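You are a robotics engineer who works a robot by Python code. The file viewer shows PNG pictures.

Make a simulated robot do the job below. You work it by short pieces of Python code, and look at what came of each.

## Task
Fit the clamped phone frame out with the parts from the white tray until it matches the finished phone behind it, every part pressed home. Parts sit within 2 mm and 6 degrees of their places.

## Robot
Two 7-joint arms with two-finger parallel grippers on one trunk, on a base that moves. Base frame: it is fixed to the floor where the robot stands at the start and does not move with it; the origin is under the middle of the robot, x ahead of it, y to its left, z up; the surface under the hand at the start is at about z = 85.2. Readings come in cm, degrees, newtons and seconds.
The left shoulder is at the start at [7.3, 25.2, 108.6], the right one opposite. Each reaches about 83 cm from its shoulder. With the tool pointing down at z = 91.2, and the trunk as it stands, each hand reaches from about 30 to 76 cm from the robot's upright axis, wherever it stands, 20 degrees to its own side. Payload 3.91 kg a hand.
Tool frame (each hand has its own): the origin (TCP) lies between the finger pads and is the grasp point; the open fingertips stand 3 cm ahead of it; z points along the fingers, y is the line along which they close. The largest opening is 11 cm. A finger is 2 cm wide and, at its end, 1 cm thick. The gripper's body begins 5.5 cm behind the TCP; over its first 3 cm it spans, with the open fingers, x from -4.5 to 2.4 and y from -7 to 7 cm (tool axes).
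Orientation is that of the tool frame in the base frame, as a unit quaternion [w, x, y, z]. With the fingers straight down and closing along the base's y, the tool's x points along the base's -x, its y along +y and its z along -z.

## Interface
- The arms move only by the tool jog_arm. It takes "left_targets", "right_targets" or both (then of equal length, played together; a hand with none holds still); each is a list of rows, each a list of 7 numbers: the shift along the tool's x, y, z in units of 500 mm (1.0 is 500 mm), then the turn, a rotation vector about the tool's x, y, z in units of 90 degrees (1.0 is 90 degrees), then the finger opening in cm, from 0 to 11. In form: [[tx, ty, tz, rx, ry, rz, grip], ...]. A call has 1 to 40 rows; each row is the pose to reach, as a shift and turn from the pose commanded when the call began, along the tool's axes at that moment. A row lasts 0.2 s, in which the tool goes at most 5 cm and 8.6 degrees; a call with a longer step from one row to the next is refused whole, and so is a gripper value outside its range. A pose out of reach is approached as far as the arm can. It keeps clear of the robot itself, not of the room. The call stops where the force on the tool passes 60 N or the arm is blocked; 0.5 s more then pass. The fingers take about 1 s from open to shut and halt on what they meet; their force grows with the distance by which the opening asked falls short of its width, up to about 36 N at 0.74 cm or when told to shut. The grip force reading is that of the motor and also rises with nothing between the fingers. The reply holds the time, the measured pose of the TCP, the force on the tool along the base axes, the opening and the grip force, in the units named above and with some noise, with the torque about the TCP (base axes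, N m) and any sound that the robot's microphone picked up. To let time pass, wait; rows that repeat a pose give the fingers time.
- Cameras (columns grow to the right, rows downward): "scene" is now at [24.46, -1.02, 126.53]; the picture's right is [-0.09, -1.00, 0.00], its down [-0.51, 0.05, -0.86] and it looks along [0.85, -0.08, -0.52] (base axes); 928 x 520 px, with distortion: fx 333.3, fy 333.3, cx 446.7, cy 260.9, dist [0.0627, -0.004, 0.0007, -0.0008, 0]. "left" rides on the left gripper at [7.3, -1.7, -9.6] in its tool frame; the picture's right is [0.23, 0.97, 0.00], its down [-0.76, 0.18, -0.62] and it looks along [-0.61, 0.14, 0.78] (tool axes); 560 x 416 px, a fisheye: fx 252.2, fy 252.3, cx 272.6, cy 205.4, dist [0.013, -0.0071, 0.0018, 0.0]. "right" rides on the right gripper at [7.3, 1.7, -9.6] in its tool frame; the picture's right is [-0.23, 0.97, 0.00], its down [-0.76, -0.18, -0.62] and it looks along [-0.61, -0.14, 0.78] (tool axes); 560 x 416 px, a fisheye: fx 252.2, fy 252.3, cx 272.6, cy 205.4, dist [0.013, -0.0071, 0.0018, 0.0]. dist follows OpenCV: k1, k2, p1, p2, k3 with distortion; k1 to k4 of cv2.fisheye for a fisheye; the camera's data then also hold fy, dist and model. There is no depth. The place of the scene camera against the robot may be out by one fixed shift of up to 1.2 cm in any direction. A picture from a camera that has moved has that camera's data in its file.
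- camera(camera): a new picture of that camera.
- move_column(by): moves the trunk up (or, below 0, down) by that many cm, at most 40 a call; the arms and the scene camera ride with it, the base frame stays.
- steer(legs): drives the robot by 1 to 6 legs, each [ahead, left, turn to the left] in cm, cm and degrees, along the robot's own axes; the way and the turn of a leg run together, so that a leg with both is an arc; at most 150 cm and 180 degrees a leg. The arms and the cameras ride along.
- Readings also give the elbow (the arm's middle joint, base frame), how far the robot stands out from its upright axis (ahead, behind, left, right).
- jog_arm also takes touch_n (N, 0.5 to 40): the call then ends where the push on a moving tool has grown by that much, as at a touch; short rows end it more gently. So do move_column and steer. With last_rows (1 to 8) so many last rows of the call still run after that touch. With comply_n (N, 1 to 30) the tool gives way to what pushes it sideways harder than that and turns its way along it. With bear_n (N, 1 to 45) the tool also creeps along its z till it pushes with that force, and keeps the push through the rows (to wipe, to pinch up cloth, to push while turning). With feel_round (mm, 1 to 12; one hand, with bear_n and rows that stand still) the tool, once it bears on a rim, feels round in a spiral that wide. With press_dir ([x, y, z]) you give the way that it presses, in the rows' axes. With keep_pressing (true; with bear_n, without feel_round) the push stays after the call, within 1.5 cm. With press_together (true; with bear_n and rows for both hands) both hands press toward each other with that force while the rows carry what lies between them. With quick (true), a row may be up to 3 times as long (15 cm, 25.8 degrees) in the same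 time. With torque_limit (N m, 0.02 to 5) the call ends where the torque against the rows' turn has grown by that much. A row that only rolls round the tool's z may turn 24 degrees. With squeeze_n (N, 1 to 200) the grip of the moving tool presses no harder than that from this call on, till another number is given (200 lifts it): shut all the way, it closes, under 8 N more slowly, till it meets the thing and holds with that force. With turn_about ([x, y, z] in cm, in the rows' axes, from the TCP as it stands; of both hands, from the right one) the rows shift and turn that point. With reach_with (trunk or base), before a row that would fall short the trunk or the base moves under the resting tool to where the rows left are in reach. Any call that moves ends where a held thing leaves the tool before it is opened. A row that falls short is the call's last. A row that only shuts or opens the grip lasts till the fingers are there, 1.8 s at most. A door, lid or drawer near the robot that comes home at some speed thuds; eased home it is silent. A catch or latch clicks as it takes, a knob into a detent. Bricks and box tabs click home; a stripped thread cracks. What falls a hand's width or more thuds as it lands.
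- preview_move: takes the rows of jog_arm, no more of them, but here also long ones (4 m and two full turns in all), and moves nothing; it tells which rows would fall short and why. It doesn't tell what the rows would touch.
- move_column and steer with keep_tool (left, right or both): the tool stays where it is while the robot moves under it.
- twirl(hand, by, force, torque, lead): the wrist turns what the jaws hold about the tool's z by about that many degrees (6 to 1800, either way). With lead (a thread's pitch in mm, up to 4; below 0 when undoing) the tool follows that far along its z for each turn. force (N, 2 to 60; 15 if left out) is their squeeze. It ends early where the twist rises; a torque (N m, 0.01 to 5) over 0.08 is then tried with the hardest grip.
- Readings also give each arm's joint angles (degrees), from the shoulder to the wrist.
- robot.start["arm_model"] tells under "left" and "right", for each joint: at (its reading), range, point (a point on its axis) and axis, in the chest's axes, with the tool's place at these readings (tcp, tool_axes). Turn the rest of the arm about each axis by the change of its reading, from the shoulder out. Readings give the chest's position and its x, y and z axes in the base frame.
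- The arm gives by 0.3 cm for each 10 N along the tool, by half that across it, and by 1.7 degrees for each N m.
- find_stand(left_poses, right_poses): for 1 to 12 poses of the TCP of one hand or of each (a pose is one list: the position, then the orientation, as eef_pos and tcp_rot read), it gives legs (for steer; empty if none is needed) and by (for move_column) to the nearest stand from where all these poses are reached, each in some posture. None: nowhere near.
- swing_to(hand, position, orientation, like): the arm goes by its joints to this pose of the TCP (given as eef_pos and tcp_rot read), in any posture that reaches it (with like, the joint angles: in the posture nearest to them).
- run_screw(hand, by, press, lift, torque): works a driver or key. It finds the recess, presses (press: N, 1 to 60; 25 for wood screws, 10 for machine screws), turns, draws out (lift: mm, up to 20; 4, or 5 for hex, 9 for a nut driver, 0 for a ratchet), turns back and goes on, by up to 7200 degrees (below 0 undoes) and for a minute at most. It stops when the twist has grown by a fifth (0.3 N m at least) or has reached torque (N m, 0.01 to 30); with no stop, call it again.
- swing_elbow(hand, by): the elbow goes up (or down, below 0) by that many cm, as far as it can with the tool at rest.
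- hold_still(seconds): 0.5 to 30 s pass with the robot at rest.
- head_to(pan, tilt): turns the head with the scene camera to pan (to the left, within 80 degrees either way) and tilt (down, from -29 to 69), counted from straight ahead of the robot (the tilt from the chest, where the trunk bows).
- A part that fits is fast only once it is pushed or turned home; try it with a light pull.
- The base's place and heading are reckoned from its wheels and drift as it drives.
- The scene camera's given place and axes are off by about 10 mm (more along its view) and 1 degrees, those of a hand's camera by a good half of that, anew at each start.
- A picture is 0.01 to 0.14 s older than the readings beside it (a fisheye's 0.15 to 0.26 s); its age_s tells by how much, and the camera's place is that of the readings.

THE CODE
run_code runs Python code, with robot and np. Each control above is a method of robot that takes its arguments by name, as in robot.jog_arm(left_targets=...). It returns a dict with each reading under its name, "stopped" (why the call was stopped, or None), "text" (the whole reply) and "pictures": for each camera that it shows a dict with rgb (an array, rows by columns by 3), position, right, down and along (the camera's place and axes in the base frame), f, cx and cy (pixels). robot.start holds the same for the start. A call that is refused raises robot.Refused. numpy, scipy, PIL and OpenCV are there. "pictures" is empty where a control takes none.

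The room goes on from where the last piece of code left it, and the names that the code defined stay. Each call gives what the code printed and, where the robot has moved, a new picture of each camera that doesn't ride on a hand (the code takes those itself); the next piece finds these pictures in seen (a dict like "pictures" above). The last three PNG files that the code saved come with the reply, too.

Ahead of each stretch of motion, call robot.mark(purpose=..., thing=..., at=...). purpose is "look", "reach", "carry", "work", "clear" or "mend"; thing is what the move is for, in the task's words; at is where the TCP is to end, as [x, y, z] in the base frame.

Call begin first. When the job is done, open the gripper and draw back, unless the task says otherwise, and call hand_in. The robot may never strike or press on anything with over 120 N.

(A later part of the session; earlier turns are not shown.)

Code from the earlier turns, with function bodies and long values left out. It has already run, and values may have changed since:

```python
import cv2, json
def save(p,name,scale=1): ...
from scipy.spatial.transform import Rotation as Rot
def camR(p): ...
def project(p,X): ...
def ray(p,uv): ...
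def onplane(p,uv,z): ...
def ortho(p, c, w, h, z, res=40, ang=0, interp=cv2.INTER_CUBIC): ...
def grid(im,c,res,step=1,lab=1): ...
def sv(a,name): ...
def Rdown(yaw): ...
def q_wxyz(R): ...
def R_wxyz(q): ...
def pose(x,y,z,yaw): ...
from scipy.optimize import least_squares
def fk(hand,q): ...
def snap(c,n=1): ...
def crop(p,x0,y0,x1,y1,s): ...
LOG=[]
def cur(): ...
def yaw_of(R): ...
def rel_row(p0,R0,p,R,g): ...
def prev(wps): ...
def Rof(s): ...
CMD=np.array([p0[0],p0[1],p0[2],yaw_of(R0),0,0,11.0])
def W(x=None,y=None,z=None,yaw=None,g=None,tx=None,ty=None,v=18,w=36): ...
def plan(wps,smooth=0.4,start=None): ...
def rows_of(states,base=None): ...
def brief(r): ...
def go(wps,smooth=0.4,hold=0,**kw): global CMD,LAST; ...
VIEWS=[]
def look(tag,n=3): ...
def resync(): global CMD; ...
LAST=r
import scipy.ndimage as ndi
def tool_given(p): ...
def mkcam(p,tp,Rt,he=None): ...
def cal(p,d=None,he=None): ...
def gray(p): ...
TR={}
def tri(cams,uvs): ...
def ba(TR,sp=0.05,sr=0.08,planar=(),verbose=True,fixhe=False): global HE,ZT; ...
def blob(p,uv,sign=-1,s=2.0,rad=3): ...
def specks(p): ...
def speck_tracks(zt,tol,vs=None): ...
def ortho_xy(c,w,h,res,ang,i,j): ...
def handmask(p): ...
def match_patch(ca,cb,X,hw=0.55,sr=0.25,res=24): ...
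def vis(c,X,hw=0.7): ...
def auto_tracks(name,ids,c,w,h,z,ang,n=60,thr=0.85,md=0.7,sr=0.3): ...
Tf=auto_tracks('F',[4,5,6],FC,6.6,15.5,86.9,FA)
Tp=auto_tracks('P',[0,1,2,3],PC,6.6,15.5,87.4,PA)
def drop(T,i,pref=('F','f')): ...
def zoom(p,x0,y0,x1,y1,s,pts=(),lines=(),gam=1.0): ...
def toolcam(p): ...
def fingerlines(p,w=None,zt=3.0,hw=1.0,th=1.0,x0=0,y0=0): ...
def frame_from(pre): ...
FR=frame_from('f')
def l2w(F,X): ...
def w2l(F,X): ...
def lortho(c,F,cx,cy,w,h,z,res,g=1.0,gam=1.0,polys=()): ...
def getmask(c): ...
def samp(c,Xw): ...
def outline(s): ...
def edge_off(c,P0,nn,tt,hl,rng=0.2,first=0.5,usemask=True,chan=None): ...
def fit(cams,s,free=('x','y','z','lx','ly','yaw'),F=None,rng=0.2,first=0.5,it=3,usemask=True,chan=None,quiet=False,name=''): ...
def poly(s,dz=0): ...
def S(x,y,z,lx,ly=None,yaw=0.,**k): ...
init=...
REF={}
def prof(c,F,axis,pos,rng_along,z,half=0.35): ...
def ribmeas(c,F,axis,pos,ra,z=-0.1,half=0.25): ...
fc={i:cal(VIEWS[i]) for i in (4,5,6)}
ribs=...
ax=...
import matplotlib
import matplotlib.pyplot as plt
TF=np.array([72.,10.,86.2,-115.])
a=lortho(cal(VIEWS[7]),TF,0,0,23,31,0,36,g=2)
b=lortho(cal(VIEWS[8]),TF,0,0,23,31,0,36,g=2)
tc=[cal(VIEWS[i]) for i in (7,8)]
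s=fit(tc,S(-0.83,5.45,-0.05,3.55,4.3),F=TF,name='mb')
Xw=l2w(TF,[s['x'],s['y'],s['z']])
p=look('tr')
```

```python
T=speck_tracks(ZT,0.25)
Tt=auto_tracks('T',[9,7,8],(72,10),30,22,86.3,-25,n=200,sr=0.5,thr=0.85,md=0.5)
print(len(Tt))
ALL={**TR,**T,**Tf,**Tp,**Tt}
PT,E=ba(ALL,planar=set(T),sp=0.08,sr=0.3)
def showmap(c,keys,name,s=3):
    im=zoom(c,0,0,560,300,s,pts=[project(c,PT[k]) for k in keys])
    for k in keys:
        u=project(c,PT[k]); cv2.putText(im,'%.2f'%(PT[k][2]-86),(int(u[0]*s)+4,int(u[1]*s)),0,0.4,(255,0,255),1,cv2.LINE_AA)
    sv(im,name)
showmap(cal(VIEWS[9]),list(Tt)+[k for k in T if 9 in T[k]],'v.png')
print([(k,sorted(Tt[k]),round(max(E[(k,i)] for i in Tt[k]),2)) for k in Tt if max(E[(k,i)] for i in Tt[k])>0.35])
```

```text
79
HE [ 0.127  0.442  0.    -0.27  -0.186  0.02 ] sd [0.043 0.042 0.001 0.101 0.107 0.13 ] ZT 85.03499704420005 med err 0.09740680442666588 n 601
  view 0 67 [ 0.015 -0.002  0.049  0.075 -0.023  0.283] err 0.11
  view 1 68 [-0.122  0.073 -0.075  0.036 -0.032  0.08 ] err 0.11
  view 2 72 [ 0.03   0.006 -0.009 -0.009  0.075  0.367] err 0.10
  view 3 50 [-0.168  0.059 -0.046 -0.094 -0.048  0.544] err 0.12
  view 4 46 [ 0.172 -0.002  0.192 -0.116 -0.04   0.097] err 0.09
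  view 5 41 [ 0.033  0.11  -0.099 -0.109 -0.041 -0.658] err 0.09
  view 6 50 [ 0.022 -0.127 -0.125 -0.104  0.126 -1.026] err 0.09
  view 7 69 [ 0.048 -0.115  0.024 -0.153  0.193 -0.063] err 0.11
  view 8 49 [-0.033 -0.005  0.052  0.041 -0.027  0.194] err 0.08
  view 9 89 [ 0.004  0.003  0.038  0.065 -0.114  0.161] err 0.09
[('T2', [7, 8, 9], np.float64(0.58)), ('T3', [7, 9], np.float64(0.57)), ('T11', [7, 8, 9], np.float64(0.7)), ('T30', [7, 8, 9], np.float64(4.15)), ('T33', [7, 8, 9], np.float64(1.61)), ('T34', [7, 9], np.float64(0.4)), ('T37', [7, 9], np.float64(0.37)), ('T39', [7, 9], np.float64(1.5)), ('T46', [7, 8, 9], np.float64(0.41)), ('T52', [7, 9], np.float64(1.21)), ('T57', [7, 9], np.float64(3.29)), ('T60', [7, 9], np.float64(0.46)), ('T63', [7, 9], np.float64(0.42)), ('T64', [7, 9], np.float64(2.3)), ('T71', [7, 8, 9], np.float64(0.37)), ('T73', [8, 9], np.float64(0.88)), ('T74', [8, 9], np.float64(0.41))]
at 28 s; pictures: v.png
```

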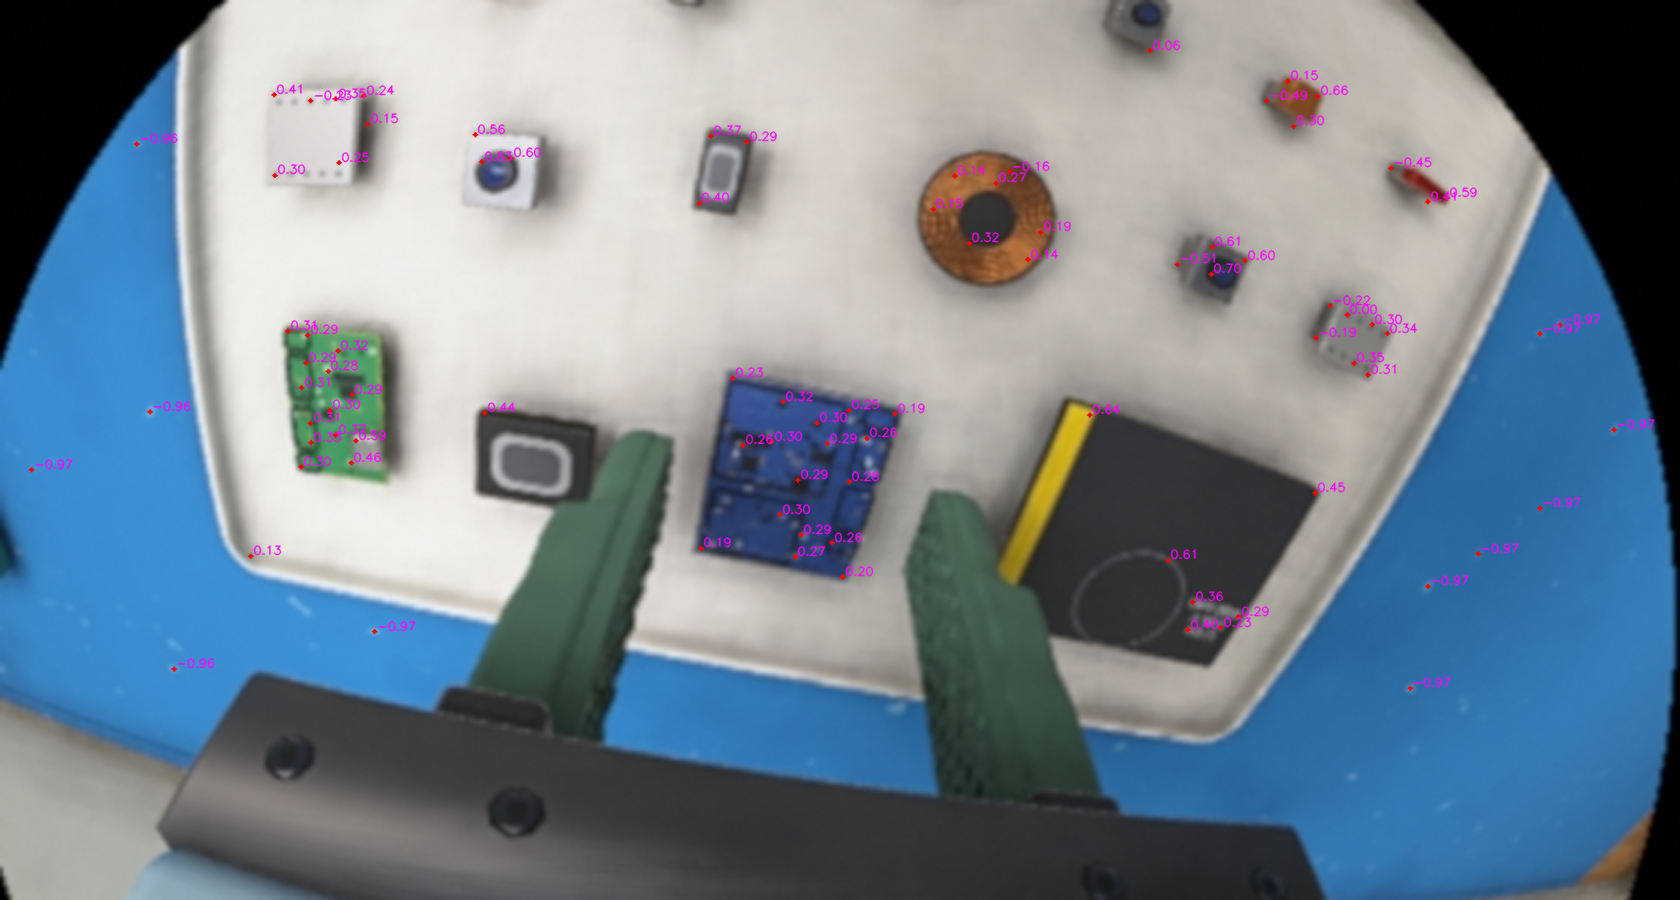

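```python
def img_edge(p,a,b,out_pt,rng=3.0):
    # edge near the segment a-b (pixels); returns a point on the edge
    t=(b-a)/np.linalg.norm(b-a); n=np.array([-t[1],t[0]]); m=(a+b)/2
    if (out_pt-m)@n<0: n=-n
    o=np.arange(-rng-1,rng+1.01,0.1); X=a+np.linspace(0,1,9)[None,:,None]*(b-a)+o[:,None,None]*n
    im=p['rgb'].astype(np.float32)
    pr=np.stack([ndi.map_coordinates(im[...,k],[X[...,1],X[...,0]],order=1) for k in range(3)],-1).mean(1)
    g=np.linalg.norm(ndi.gaussian_filter1d(pr,4,axis=0,order=1,mode='nearest'),axis=1)
    i=10+g[10:-10].argmax(); w=np.clip(g-0.5*g[i],0,None); w[np.abs(o-o[i])>2]=0
    return m+n*(w*o).sum()/w.sum(),n,g[i]
def fseg(w,x0,y0,zt,hw,gb):
    L=[]
    for s in (-1,1):
        y=y0+s*(w/2+gb)
        for xa,xb in ((0.75,0.1),(-0.1,-0.75)): L.append(('end',s,(x0+xa,y,zt),(x0+xb,y,zt),(x0,y-s*0.5,zt+0.3)))
        L.append(('near',s,(x0+hw,y+s*0.13,zt),(x0+hw,y+s*0.4,zt),(x0+hw+0.5,y+s*0.3,zt)))
        for za,zb in ((2.6,1.6),(1.4,0.4),(0.2,-0.8)): L.append(('far',s,(x0-hw,y,za),(x0-hw,y,zb),(x0-hw,y-s*0.5,za)))
    return L
def finger_obs(p,par):
    c=toolcam(p); O=[]
    for k,(nm,s,a,b,o) in enumerate(fseg(p['width'],*par)):
        if nm!='near' and s*(c['position'][1]-s*p['width']/2)>-0.3: continue
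        a,b,o=project(c,np.array([a,b,o])); e,n,g=img_edge(p,a,b,o,2.5)
        if g>1.0: O.append((p,k,e,n,nm,s))
    return O
def fit_fingers(ids,par,free=(0,1,2,3,4),bias0=0.0):
    for it in range(2):
        O=[o for i in ids for o in finger_obs(VIEWS[i],par)]
        def res(x):
            pr=np.array(par,float); pr[list(free)]=x[:-1]; r=[]
            for p,k,e,n,nm,s in O:
                _,_,a,b,_=fseg(p['width'],*pr)[k]; a,b=project(toolcam(p),np.array([a,b])); t=(b-a)/np.linalg.norm(b-a); nn=np.array([-t[1],t[0]]); nn*=np.sign(nn@n)
                r.append((e-a)@nn-x[-1])
            return np.r_[r,(x[-1]-bias0)*2]
        sol=least_squares(res,np.r_[np.array(par)[list(free)],0],loss='soft_l1',f_scale=0.15); par=np.array(par,float); par[list(free)]=sol.x[:-1]
    sd=np.sqrt(np.diag(np.linalg.inv(sol.jac.T@sol.jac)))*0.15
    print('x0,y0,zt,hw,gb',par,'bias',sol.x[-1].round(2),'sd',sd)
    R_={}
    for o,r_ in zip(O,sol.fun): R_.setdefault((round(o[0]['width'],1),o[4],o[5]),[]).append(r_)
    print({k:round(float(np.median(v)),2) for k,v in R_.items()})
    return par
FP=fit_fingers([0,3,5,6,9,9,9],[0.05,0,3.0,0.95,0.0])
p=VIEWS[9]
sv(zoom(p,190,130,350,220,9,lines=fingerlines(p,p['width']+2*FP[4],FP[2],FP[3],1.0,FP[0],FP[1]),gam=0.7),'v.png')
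```

```text
x0,y0,zt,hw,gb [0.042 0.027 3.197 0.966 0.105] bias 0.02 sd [0.008 0.002 0.016 0.005 0.006 0.078]
{(11.0, 'end', -1): -0.31, (11.0, 'near', -1): -0.32, (11.0, 'far', -1): 0.04, (11.0, 'end', 1): 0.14, (11.0, 'near', 1): 0.25, (11.0, 'far', 1): -0.0, (4.8, 'end', -1): -0.02, (4.8, 'near', -1): -0.21, (4.8, 'far', -1): 0.11, (4.8, 'end', 1): 0.03, (4.8, 'near', 1): 0.08, (4.8, 'far', 1): -0.16}
at 28 s; pictures: v.png
```

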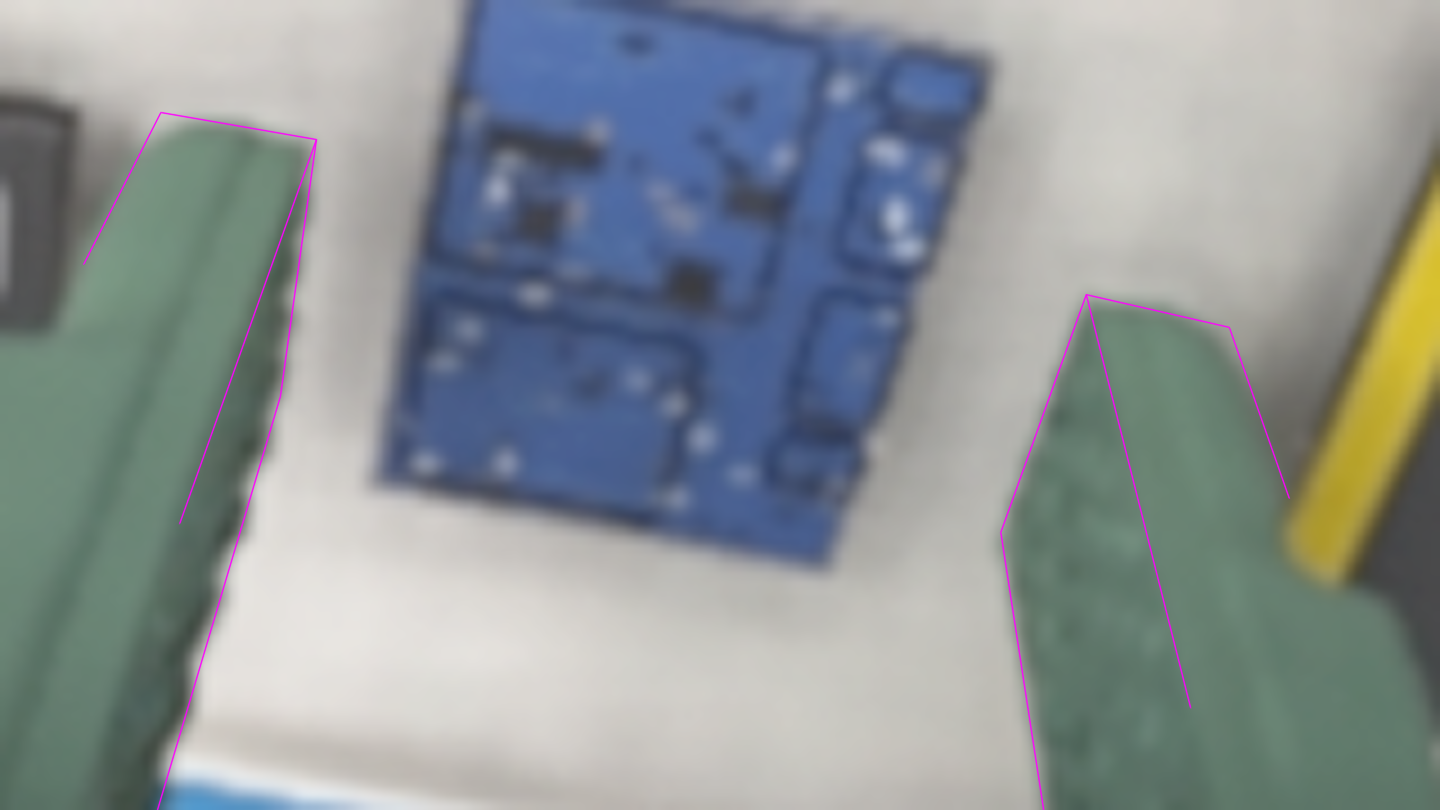

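```python
FR=frame_from('f'); PH=frame_from('p'); print(FR,PH)
MAP={}
for k,t in ALL.items():
    t={i:uv for i,uv in t.items() if E[(k,i)]<0.35}
    if len(t)>=2 and len(t)>=len(ALL[k])-1: MAP[k]=dict(X=PT[k].copy(),obs=t,grp={'s':'mat','F':'frame','f':'frame','T':'tray'}.get(k[0],'phone'))
def rc(i):
    V=VIEWS[i]
    return cal(V)
def localize(p,grps,maxd=24,sr=0.4,verbose=True,add=True,excl=None):
    p.setdefault('d',np.zeros(6)); refs={}
    for it in range(2):
        c=cal(p); K=[];U=[];Wt=[]
        for k,m in MAP.items():
            X=m['X']
            if m['grp'] not in grps or m.get('dead') or np.linalg.norm(X-c['position'])>maxd or not vis(c,X,0.55): continue
            if excl is not None and excl(X): continue
            v=X-c['position']; v/=np.linalg.norm(v); best=None
            for i in m['obs']:
                if i==p['id']: continue
                if i not in refs: refs[i]=rc(i)
                u=X-refs[i]['position']; du=np.linalg.norm(u); a=np.degrees(np.arccos(np.clip(u@v/du,-1,1)))+0.03*i+0.5*max(0,du-np.linalg.norm(X-c['position']))
                if best is None or a<best[0]: best=(a,i)
            if best is None: continue
            Y,s=match_patch(refs[best[1]],c,X,hw=0.5,sr=sr if it==0 else 0.17)
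            if s>0.82: K.append(k); U.append(project(c,Y)); Wt.append(1/(0.12+0.003*best[0]+0.8*(1-s)))
        if len(K)<5: print('localize: only',len(K),'matches'); return None
        Xs=np.array([MAP[k]['X'] for k in K]); U=np.array(U); Wt=np.array(Wt)
        def f(d): return np.r_[((project(cal(p,d),Xs)-U)*Wt[:,None]).ravel(),d/np.array([0.3,0.3,0.3,0.25,0.25,0.8])]
        sol=least_squares(f,p['d'],loss='soft_l1',f_scale=1.0); sol=least_squares(f,sol.x,loss='cauchy',f_scale=1.5); p['d']=sol.x
    e=np.linalg.norm(project(cal(p),Xs)-U,axis=1); good=e<0.4
    if add:
        for k,u,g in zip(K,U,e<0.3):
            if g: MAP[k]['obs'][p['id']]=u
    c=cal(p); cov=np.linalg.inv(sol.jac.T@sol.jac); p['K']=[k for k,g in zip(K,good) if g]
    if verbose:
        gs={g:int(sum(1 for k,o in zip(K,good) if o and MAP[k]['grp']==g)) for g in grps}
        print('loc v%d'%p['id'],gs,'of',len(K),'med %.2f'%np.median(e),'d',p['d'],'sd',np.sqrt(np.diag(cov))[[0,1,2,5]],'true-cmd',c['tp']-p['cmd'][:3],(c['Rt']*Rof(p['cmd']).inv()).as_rotvec(degrees=True))
    return c
c=localize(VIEWS[9],('tray','mat'),add=False)
tc=[cal(VIEWS[i]) for i in (7,8,9)]
for z in (0.05,):
  for cc in tc: s=fit([cc],S(-0.8,5.45,z,3.5,4.25),free=('x','y','lx','ly','yaw'),F=TF,name='mb',first=0.9)
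s=fit(tc,S(-0.8,5.45,z,3.5,4.25),F=TF,name='mb',first=0.9)
sv(np.hstack([lortho(cc,TF,-0.8,5.45,5.5,5,0.07,110,polys=[poly(s)],gam=0.7) for cc in tc[1:]]),'v.png')
```

```text
[  64.046  -29.209   87.266 -110.404] [ 44.76  -14.829  87.274  -6.89 ]
loc v9 {'tray': 46, 'mat': 1} of 60 med 0.19 d [ 0.014  0.004  0.029  0.027 -0.065  0.111] sd [0.007 0.005 0.006 0.019] true-cmd [-0.15   0.13   0.035] [0.121 0.003 0.025]
mb       x -0.853 y 5.431 z 0.050 lx 3.474 ly 4.241 yaw 0.60 rms 0.041 n 10
mb       x -0.819 y 5.457 z 0.050 lx 3.505 ly 4.218 yaw -0.25 rms 0.038 n 26
mb       x -0.831 y 5.463 z 0.050 lx 3.526 ly 4.233 yaw -0.79 rms 0.032 n 26
mb       x -0.834 y 5.441 z 0.079 lx 3.516 ly 4.217 yaw -0.64 rms 0.036 n 62
at 28 s; pictures: v.png
```

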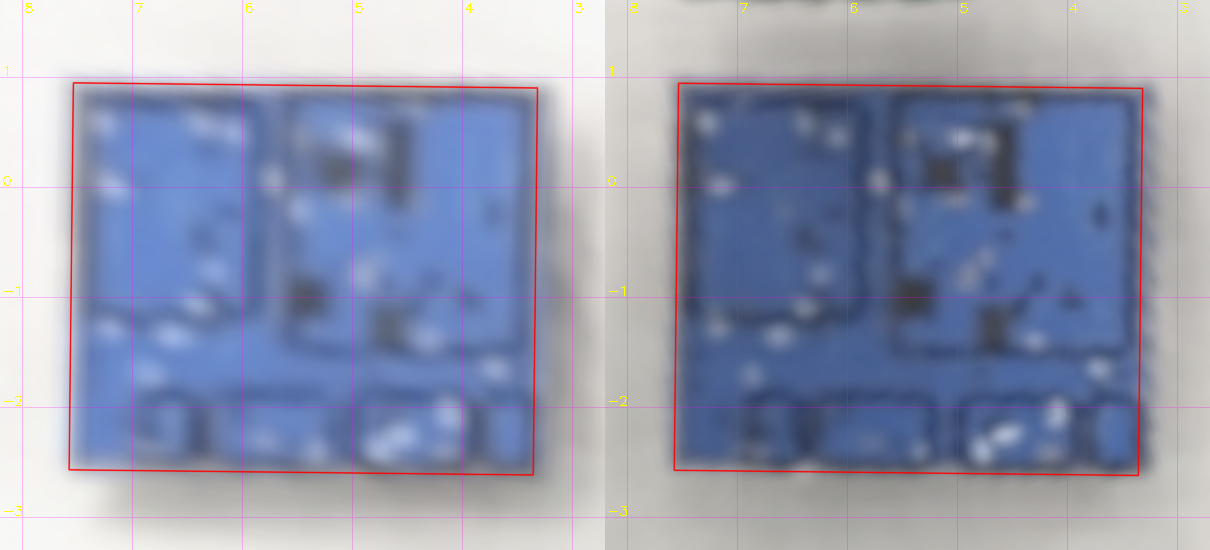

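```python
ZTIP=3.1
def true_state(c):
    y=yaw_of(c['Rt']); y+=360*round((CMD[3]-y)/360); t=(Rdown(y).inv()*c['Rt']).as_rotvec(degrees=True)
    return np.r_[c['tp'],y,t[:2]]
def tip_of(c,zt=None): return c['tp']+c['Rt'].apply([FP[0],FP[1],ZTIP if zt is None else zt])
def tip_err(c,tip,yaw):
    t=true_state(c); dy=(yaw-t[3]+180)%360-180
    return np.r_[np.array(tip)-tip_of(c),dy]
def step(e,g=None,v=4,w=12,smooth=0.3,**kw):
    return go([W(CMD[0]+e[0],CMD[1]+e[1],CMD[2]+e[2],CMD[3]+e[3],g=g,v=v,w=w)],smooth=smooth,**kw)
MBs=s; tgt=l2w(TF,[s['x'],s['y'],0.07-0.2]); tyaw=TF[3]+s['yaw']+90
e=tip_err(cal(VIEWS[9]),tgt,tyaw); print(e)
step(e,g=4.3)
p=look('tr'); c=localize(p,('tray','mat')); print('err',tip_err(c,tgt,tyaw), true_state(c))
sv(zoom(p,170,110,370,230,7,gam=0.8),'v.png')
```

```text
[ 0.164 -0.126 -1.408 -0.661]
t 29.7 pos [77.45, 8.34, 89.16] yaw -25.65 F [0.2, -0.5, 0.6] M [0.04, -0.02, -0.03] w 4.38 gf 0.0 elb z 109.57 q [112.7, 105.0, -84.1, 97.1, 91.9, -87.7, 21.6]
   stopped: None {"left joints allow a turn about the tool's z of": [190.0, -150.0]}
loc v10 {'tray': 57, 'mat': 1} of 61 med 0.10 d [ 0.036  0.045  0.131  0.064 -0.039  0.038] sd [0.003 0.003 0.003 0.009] true-cmd [-0.137  0.157 -0.001] [0.066 0.093 0.105]
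err [-0.009 -0.024  0.036 -0.08 ] [ 77.324   8.434  89.134 -25.557  -0.019   0.113]
at 30 s; pictures: scene, v.png
```

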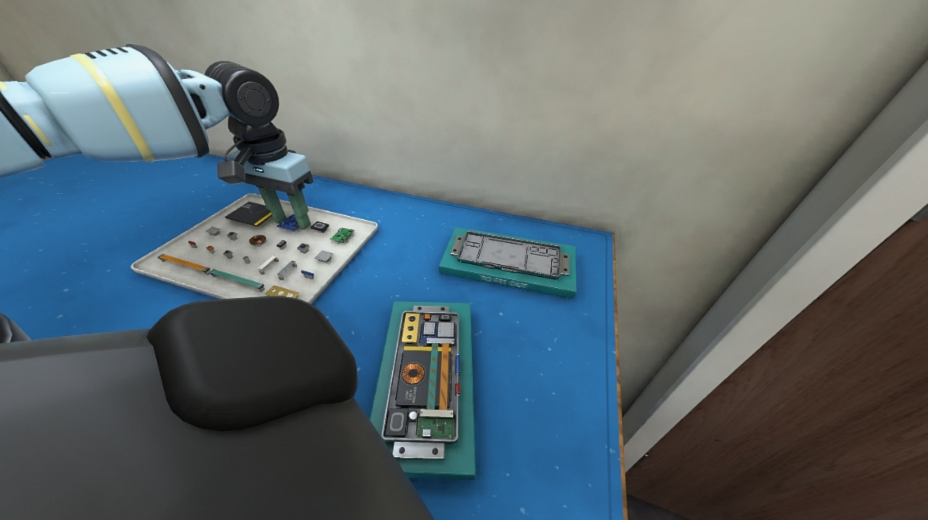

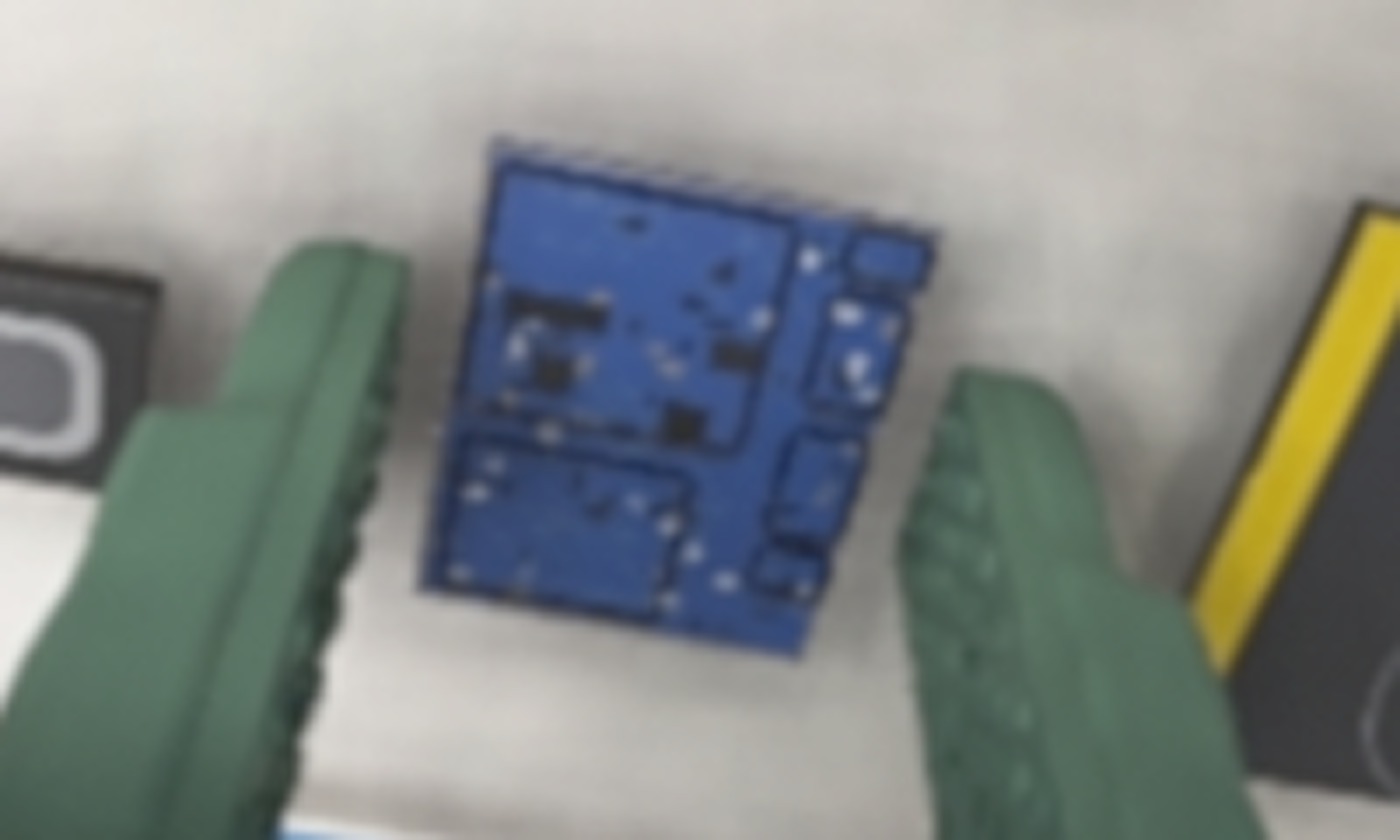

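```python
def grip(g,**kw):
    global LAST
    r=robot.jog_arm(left_targets=[[0,0,0,0,0,0,float(g)]],**kw); LAST=r; LOG.append(r); CMD[6]=g; brief(r); return r
r=grip(0,squeeze_n=5)
p=look('tr'); c=localize(p,('tray','mat'),add=False,excl=lambda X: np.linalg.norm(X[:2]-tgt[:2])<3.2); print('err',tip_err(c,tgt,tyaw))
s=fit([c],S(-0.83,5.44,0.07,3.55,4.25),free=('x','y','lx','ly','yaw'),F=TF,name='mb',first=0.9,usemask='edge')
sv(zoom(p,170,110,370,230,7,gam=0.8),'v.png')
```

```text
t 30.7 pos [77.44, 8.35, 89.16] yaw -25.65 F [0.1, -0.2, 0.2] M [-0.01, 0.01, 0.01] w 3.59 gf 6.1 elb z 109.57 q [112.7, 105.0, -84.1, 97.2, 91.9, -87.6, 21.6]
   stopped: None {'left_mean force': [0.08, 0.02, 0.15], 'right_mean force': [0.06, 0.1, -0.16], "left joints allow a turn about the tool's z of": [190.0, -150.0]}
loc v11 {'tray': 46, 'mat': 1} of 48 med 0.06 d [ 0.005  0.041  0.083  0.046 -0.027  0.041] sd [0.002 0.003 0.003 0.008] true-cmd [-0.178  0.164 -0.059] [0.052 0.103 0.113]
err [ 0.033 -0.03   0.094 -0.088]
mb       x -0.827 y 5.449 z 0.070 lx 3.435 ly 4.221 yaw -0.01 rms 0.046 n 26
at 31 s; pictures: scene, v.png
```

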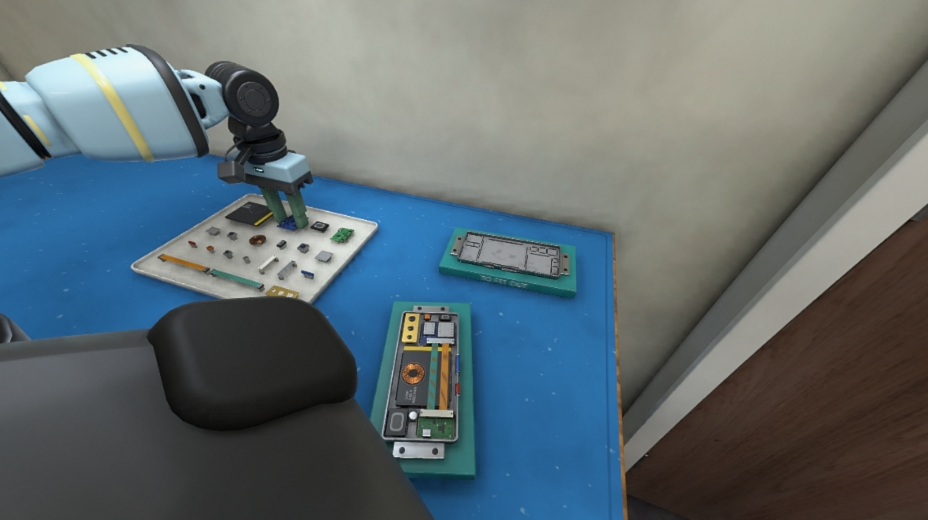

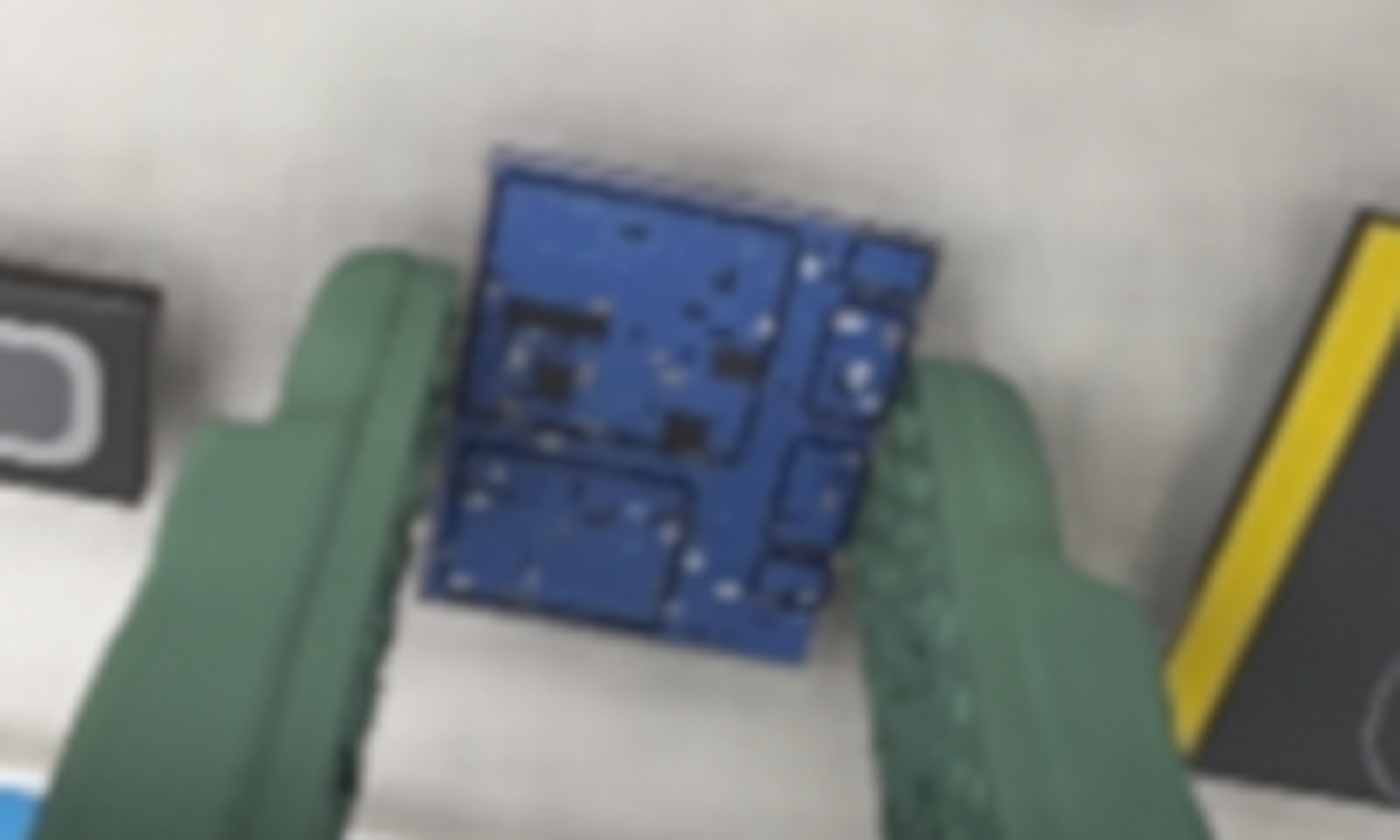

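```python
c11=c; s11=s
fc={i:cal(VIEWS[i]) for i in (4,5,6)}
def ribpos(ax,pos,ra,ids=(4,5,6),half=0.22,F=None):
    m=[ribmeas(fc[i],FR if F is None else F,ax,pos,ra,half=half) for i in ids]; m=[a[0] for a in m if a is not None]; return float(np.mean(m))
# symmetry check from battery ribs and walls
for xr in ((1,1.8),(-3.7,-3.3)):
    print('bat ribs',xr,ribpos(1,2.97,xr),ribpos(1,-2.97,xr,half=0.2))
def wallc(c,axis,pos,ra):
    r=prof(c,FR,axis,pos,ra,0.29,0.25)
    if r is None: return np.nan
    o,v=r; w=np.clip(v-(v.max()*0.6+0.4*max(v[:8].min(),v[-8:].min())),0,None); return (w*o).sum()/w.sum()
for F_,cs in ((FR,fc),):
  for xr in ((5,7),(2,3),(-4.7,-3.6),(-7.2,-5.5)):
    print('walls',xr,[(round(wallc(c,1,3.68,xr),3),round(wallc(c,1,-3.7,xr),3)) for c in cs.values()])
R_={k:ribpos(*v) for k,v in ribs.items()}
R_['mbR']=ribpos(1,-3.42,(3.6,5.9),(5,6),0.15); R_['sbR']=ribpos(1,-3.45,(-7.1,-5.5),(5,6),0.15)
print({k:round(v,3) for k,v in R_.items()})
pc=[cal(VIEWS[i]) for i in range(4)]
for k,s in init.items():
    fr=('y','z','ly') if k in('teal','orflex') else ('x','y','z','lx','ly')
    if k=='brW': fr=('x','y','lx','ly'); s['z']=0.39
    REF[k]=fit(pc[:1] if k=='brW' else pc,s,free=fr,F=PH,name=k,rng=0.15,first=0.9 if k in('earring','spkring','h1','h2','h3','teal','orflex') else 0.5)
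```

```text
bat ribs (1, 1.8) 2.966850124754434 -3.0089034657030473
bat ribs (-3.7, -3.3) 2.95765610115267 -3.0209747229713604
walls (5, 7) [(np.float64(3.69), np.float64(-3.791)), (np.float64(3.723), np.float64(-3.73)), (nan, np.float64(-3.702))]
walls (2, 3) [(np.float64(3.437), np.float64(-3.775)), (np.float64(3.68), np.float64(-3.728)), (np.float64(3.724), np.float64(-3.704))]
walls (-4.7, -3.6) [(np.float64(3.661), np.float64(-3.783)), (np.float64(3.683), nan), (np.float64(3.715), np.float64(-3.744))]
walls (-7.2, -5.5) [(np.float64(3.673), nan), (np.float64(3.702), nan), (np.float64(3.737), np.float64(-3.748))]
{'batL': 2.962, 'batR': -3.018, 'batT': 2.713, 'batB': -4.65, 'mbL': 1.062, 'mbB': 2.937, 'mbT': 6.703, 'c1L': 3.127, 'c1R': 1.543, 'c1T': 7.516, 'c12': 5.859, 'c2L': 2.97, 'c2R': 1.686, 'c23': 4.432, 'c3L': 2.866, 'c3R': 1.781, 'c3B': 3.276, 'oL': 0.83, 'oR': -0.046, 'eL': -1.178, 'eR': -2.844, 'vL': 1.33, 'vR': 0.347, 'vT': -5.068, 'vB': -6.049, 'spR': 1.318, 'sbL': 0.342, 'spT': -4.873, 'sbT': -4.857, 'mbR': -3.485, 'sbR': -3.51}
cover    x 5.304 y 2.369 z 0.350 lx 4.490 ly 1.853 yaw 0.00 rms 0.024 n 78
orange   x 7.208 y 0.406 z 0.228 lx 0.733 ly 0.666 yaw 0.00 rms 0.044 n 32
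earring  x 7.220 y -2.003 z 0.227 lx 0.670 ly 1.007 yaw 0.00 rms 0.038 n 32
shS      x 5.355 y 0.004 z 0.157 lx 1.808 ly 1.408 yaw 0.00 rms 0.012 n 40
shL      x 5.257 y -2.139 z 0.164 lx 2.214 ly 2.015 yaw 0.00 rms 0.018 n 56
brG      x 3.363 y -1.541 z 0.387 lx 0.728 ly 3.451 yaw 0.00 rms 0.019 n 64
brW      x -5.408 y -1.545 z 0.390 lx 0.719 ly 3.456 yaw 0.00 rms 0.007 n 16
stripe   x 2.269 y 0.005 z 0.247 lx 0.565 ly 5.733 yaw 0.00 rms 0.026 n 71
coil     x -1.044 y 1.381 z 0.360 lx 2.415 ly 2.550 yaw 0.00 rms 0.032 n 40
coilin   x -1.035 y 1.389 z 0.348 lx 1.050 ly 1.000 yaw 0.00 rms 0.029 n 40
vib      x -5.621 y 0.879 z 0.200 lx 0.796 ly 0.820 yaw 0.00 rms 0.011 n 24
spkring  x -6.305 y 2.443 z 0.308 lx 1.768 ly 1.275 yaw 0.00 rms 0.011 n 20
usb      x -7.249 y -0.646 z 0.215 lx 0.639 ly 0.789 yaw 0.00 rms 0.010 n 12
teal     x -1.500 y -0.890 z 0.344 lx 6.000 ly 0.805 yaw 0.00 rms 0.015 n 45
orflex   x -1.500 y -2.193 z 0.334 lx 6.000 ly 0.835 yaw 0.00 rms 0.013 n 50
h1       x 6.663 y 2.368 z 0.378 lx 0.840 ly 0.850 yaw 0.00 rms 0.027 n 38
h2       x 5.102 y 2.346 z 0.413 lx 0.683 ly 0.720 yaw 0.00 rms 0.024 n 36
h3       x 3.737 y 2.360 z 0.433 lx 0.575 ly 0.600 yaw 0.00 rms 0.022 n 39
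at 31 s; pictures: none, as the robot has not moved
```

```python
FR[:3]=l2w(FR,[0.065,-0.028,0]); print(FR)
def set_held(c,F,s,name):
    global HELD
    Xw=l2w(F,[s['x'],s['y'],s['z']]); pt=c['Rt'].inv().apply(Xw-c['tp']); dy=(F[3]+s['yaw']-yaw_of(c['Rt'])+180)%360-180
    HELD=dict(name=name,pt=pt,dyaw=dy,s=s,view=c['id']); print('held',name,pt,'dyaw %.2f'%dy)
def part_now(c):
    return np.r_[w2l(FR,c['tp']+c['Rt'].apply(HELD['pt'])),(yaw_of(c['Rt'])+HELD['dyaw']-FR[3]+180)%360-180]
def part_err(c,goal):
    n=part_now(c); e=np.array(goal,float)-n; print('part at',n,'err',e,'tip z %.3f'%w2l(FR,tip_of(c))[2],'tilt',true_state(c)[4:])
    dw=Rot.from_euler('z',FR[3],degrees=True).apply(e[:3])
    off=c['Rt'].apply(HELD['pt']); dw-=Rot.from_euler('z',e[3],degrees=True).apply(off)-off
    return np.r_[dw,e[3]]
def tool_for(goal):
    yaw=FR[3]+goal[3]-HELD['dyaw']; yaw+=360*round((CMD[3]-yaw)/360)
    return np.r_[l2w(FR,goal[:3])-Rdown(yaw).apply(HELD['pt']),yaw]
set_held(c11,TF,dict(s11,yaw=-0.55),'mb')
OFF_F=np.array([-0.12,0.03,-0.08])   # true - commanded near the frame
def carry(goal,zc=93.0,hold=2):
    t=tool_for(goal); t[:3]-=OFF_F
    d=t[:2]-CMD[:2]; u=d/np.linalg.norm(d)
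    return go([W(z=CMD[2]+1.6,v=6),W(CMD[0]+u[0]*3,CMD[1]+u[1]*3,zc,v=14),W(t[0]-u[0]*2.5,t[1]-u[1]*2.5,zc,t[3],v=20),W(t[0],t[1],t[2]+0.6,v=10),W(z=t[2],v=5)],hold=hold)
goal=[4.755,-1.16,0.9,0]
t=tool_for(goal); robot.mark(purpose="carry",thing="blue main board",at=[float(t[0]),float(t[1]),float(t[2]-0.75)])
carry(goal)
p=look('fr'); c=localize(p,('frame',),add=False,excl=lambda X: np.linalg.norm(w2l(FR,X)[:2]-[4.9,-0.5])<3.0); e=part_err(c,goal)
save(p,'v.png',3)
```

```text
[  63.997  -29.26    87.266 -110.404]
held mb [-0.007  0.007  2.806] dyaw -90.00
t 34.6 pos [61.29, -33.13, 91.07] yaw -20.28 F [0.4, -0.6, 0.2] M [0.02, 0.0, -0.02] w 3.59 gf 6.3 elb z 106.69 q [117.0, 46.6, -80.8, 91.2, 87.1, -96.1, 78.9]
   stopped: None {'left_mean force': [0.44, -0.03, -0.34], 'right_mean force': [0.02, 0.27, 0.17], "left joints allow a turn about the tool's z of": [250.0, -90.0]}
localize: only 0 matches
Traceback (most recent call last):
  File "code37", line 26, in <module>
    p=look('fr'); c=localize(p,('frame',),add=False,excl=lambda X: np.linalg.norm(w2l(FR,X)[:2]-[4.9,-0.5])<3.0); e=part_err(c,goal)
                                                                                                                    ~~~~~~~~^^^^^^^^
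  File "code37", line 10, in part_err
    n=part_now(c); e=np.array(goal,float)-n; print('part at',n,'err',e,'tip z %.3f'%w2l(FR,tip_of(c))[2],'tilt',true_state(c)[4:])
  File "code37", line 8, in part_now
    return np.r_[w2l(FR,c['tp']+c['Rt'].apply(HELD['pt'])),(yaw_of(c['Rt'])+HELD['dyaw']-FR[3]+180)%360-180]
                        ~^^^^^^
TypeError: 'NoneType' object is not subscriptable
at 35 s; pictures: scene
```

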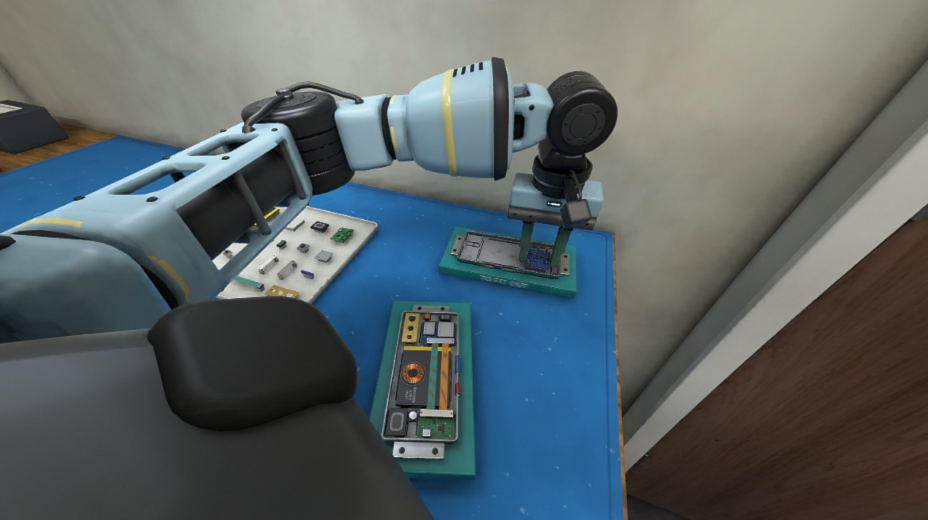

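```python
c=cal(p); keys=[k for k,m in MAP.items() if m['grp']=='frame']
print(len(keys),[(k,vis(c,MAP[k]['X'],0.55)) for k in keys][:40], p['d'])
sv(zoom(p,0,0,560,300,3,pts=[project(c,MAP[k]['X']) for k in keys]),'v.png')
```

```text
36 [('ftA', np.False_), ('ftB', np.False_), ('fbA', np.True_), ('fbB', np.True_), ('F0', np.True_), ('F1', np.True_), ('F2', np.True_), ('F3', np.True_), ('F4', np.False_), ('F5', np.True_), ('F6', np.True_), ('F7', np.False_), ('F8', np.False_), ('F9', np.False_), ('F10', np.True_), ('F11', np.False_), ('F12', np.False_), ('F13', np.True_), ('F14', np.False_), ('F15', np.True_), ('F16', np.False_), ('F17', np.False_), ('F18', np.False_), ('F19', np.False_), ('F20', np.False_), ('F21', np.True_), ('F22', np.False_), ('F23', np.False_), ('F24', np.True_), ('F25', np.True_), ('F26', np.True_), ('F27', np.True_), ('F28', np.False_), ('F29', np.True_), ('F30', np.True_), ('F31', np.False_)] [0. 0. 0. 0. 0. 0.]
at 35 s; pictures: v.png
```

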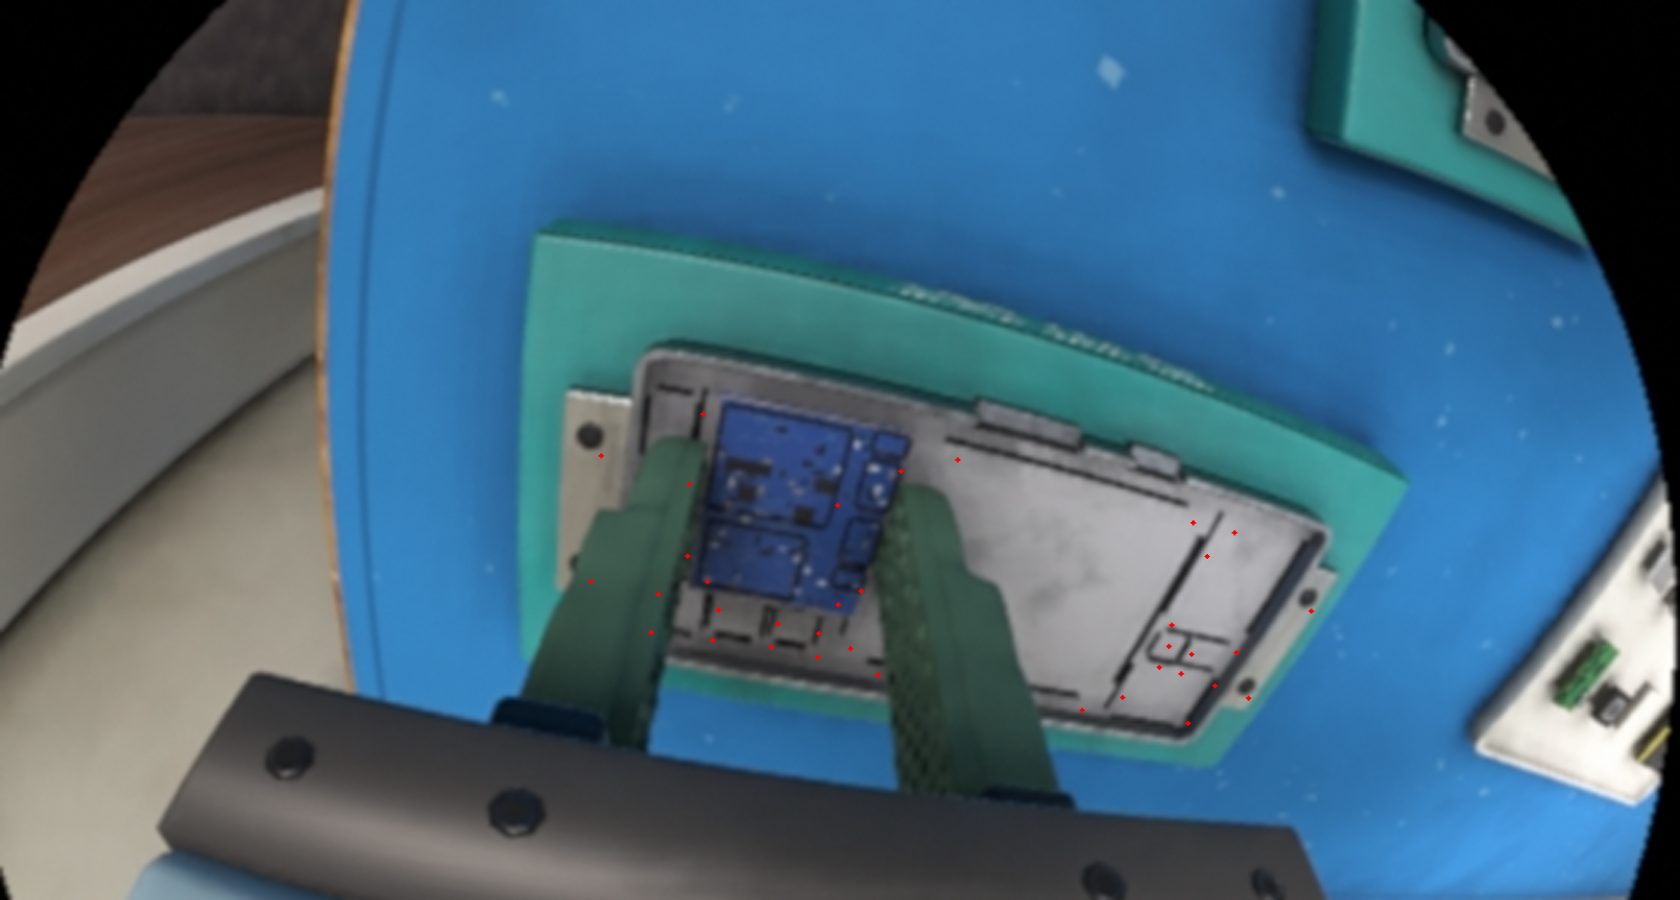

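```python
ex_=lambda X: np.linalg.norm(w2l(FR,X)[:2]-[4.9,-0.5])<3.0
p['d']=np.zeros(6); c=localize(p,('mat','phone'),add=False,sr=0.9,maxd=28)
p['d']=np.zeros(6); c=localize(p,('frame',),add=False,sr=0.9,excl=ex_)
print(p['eef']-p['cmd'][:3], tool_given(p)[0]-p['cmd'][:3]); print(LAST['chest position'],LAST['robot x, y, heading'])
p2=look('fr'); print(np.abs(p2['rgb'].astype(float)-p['rgb']).mean()); c=localize(p2,('frame',),add=False,sr=0.9,excl=ex_)
```

```text
loc v12 {'mat': 18, 'phone': 0} of 19 med 0.14 d [ 0.327  0.125  0.162  0.064 -0.047  0.023] sd [0.016 0.012 0.023 0.033] true-cmd [-0.063  0.247 -0.007] [-0.169 -0.196  0.169]
loc v12 {'frame': 10} of 12 med 0.19 d [ 0.354  0.154  0.136 -0.     0.032 -0.046] sd [0.031 0.025 0.033 0.137] true-cmd [-0.035  0.275 -0.033] [-0.233 -0.116  0.1  ]
[-0.072  0.216  0.018] [-0.389  0.121 -0.169]
[9.16, -7.65, 109.1] [5.83, -3.55, -54.9]
3.59025154532967
loc v13 {'frame': 10} of 12 med 0.19 d [ 0.355  0.155  0.135  0.     0.03  -0.048] sd [0.031 0.025 0.033 0.137] true-cmd [-0.034  0.276 -0.034] [-0.233 -0.119  0.099]
at 35 s; pictures: none, as the robot has not moved
```

```python
c=localize(VIEWS[12],('frame','mat'),add=False,sr=0.3,excl=ex_)
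fcs=[cal(VIEWS[i]) for i in (4,5,6,12)]
PL=fit(fcs,S(0,0,-0.3,21,10.8),F=FR,name='plate',rng=0.35,first=0.6,it=4)
print({k:round(float(np.mean(v)),3) for k,v in PL['res'].items()})
PLp=fit([cal(VIEWS[i]) for i in range(4)],S(0,0,-0.3,21,10.8),F=PH,name='plateP',rng=0.35,first=0.6,it=4)
print({k:round(float(np.mean(v)),3) for k,v in PLp['res'].items()})
for nm,x,sk in (('clT',8.65,'-x'),('clB',-8.65,'+x')):
    s=fit(fcs,S(x,0,-0.05,1.3,5.0,skip=(sk,)),free=('x','y','z','ly'),F=FR,name=nm,rng=0.2,first=0.8)
    s=fit([cal(VIEWS[i]) for i in range(4)],S(x,0,-0.05,1.3,5.0,skip=(sk,)),free=('x','y','z','ly'),F=PH,name=nm+'P',rng=0.2,first=0.8)
for k in ('ftA','ftB','fbA','fbB'): print(k,w2l(FR,PT[k]),w2l(PH,PT['p'+k[1:]]))
```

```text
loc v12 {'frame': 11, 'mat': 9} of 22 med 0.19 d [0.346 0.13  0.149 0.067 0.084 0.032] sd [0.015 0.011 0.015 0.044] true-cmd [-0.043  0.251 -0.019] [-0.166 -0.064  0.179]
plate    x -0.023 y 0.018 z -0.480 lx 20.834 ly 10.803 yaw 0.13 rms 0.015 n 87
{(4, '+x'): -0.017, (4, '+y'): -0.007, (4, '-y'): 0.01, (5, '+x'): 0.002, (5, '-x'): 0.013, (5, '+y'): -0.001, (5, '-y'): -0.002, (6, '+x'): -0.0, (6, '-x'): -0.003, (6, '+y'): 0.028, (6, '-y'): -0.003, (12, '+x'): 0.008, (12, '-x'): -0.004, (12, '+y'): -0.022, (12, '-y'): -0.003}
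plateP   x -0.040 y 0.014 z -0.500 lx 20.855 ly 10.854 yaw -0.02 rms 0.023 n 82
{(0, '+x'): -0.011, (0, '+y'): -0.003, (0, '-y'): 0.003, (1, '+x'): 0.006, (1, '+y'): 0.015, (1, '-y'): 0.007, (2, '+x'): -0.009, (2, '-x'): -0.0, (2, '+y'): -0.016, (2, '-y'): 0.001, (3, '+x'): 0.015, (3, '+y'): 0.008, (3, '-y'): -0.018}
clT      x 8.690 y 0.014 z -0.033 lx 1.300 ly 4.961 yaw 0.00 rms 0.023 n 41
clTP     x 8.690 y 0.005 z -0.095 lx 1.300 ly 4.971 yaw 0.00 rms 0.031 n 48
clB      x -8.704 y -0.047 z -0.011 lx 1.300 ly 4.916 yaw 0.00 rms 0.015 n 27
clBP     x -8.684 y 0.007 z 0.018 lx 1.300 ly 4.903 yaw 0.00 rms 0.019 n 22
ftA [ 8.704 -1.566  0.089] [ 8.773 -1.595 -0.004]
ftB [8.731 1.622 0.051] [ 8.78   1.595 -0.02 ]
fbA [-8.816 -1.608 -0.029] [-8.779 -1.604  0.012]
fbB [-8.879  1.664 -0.111] [-8.773  1.604  0.013]
at 35 s; pictures: none, as the robot has not moved
```

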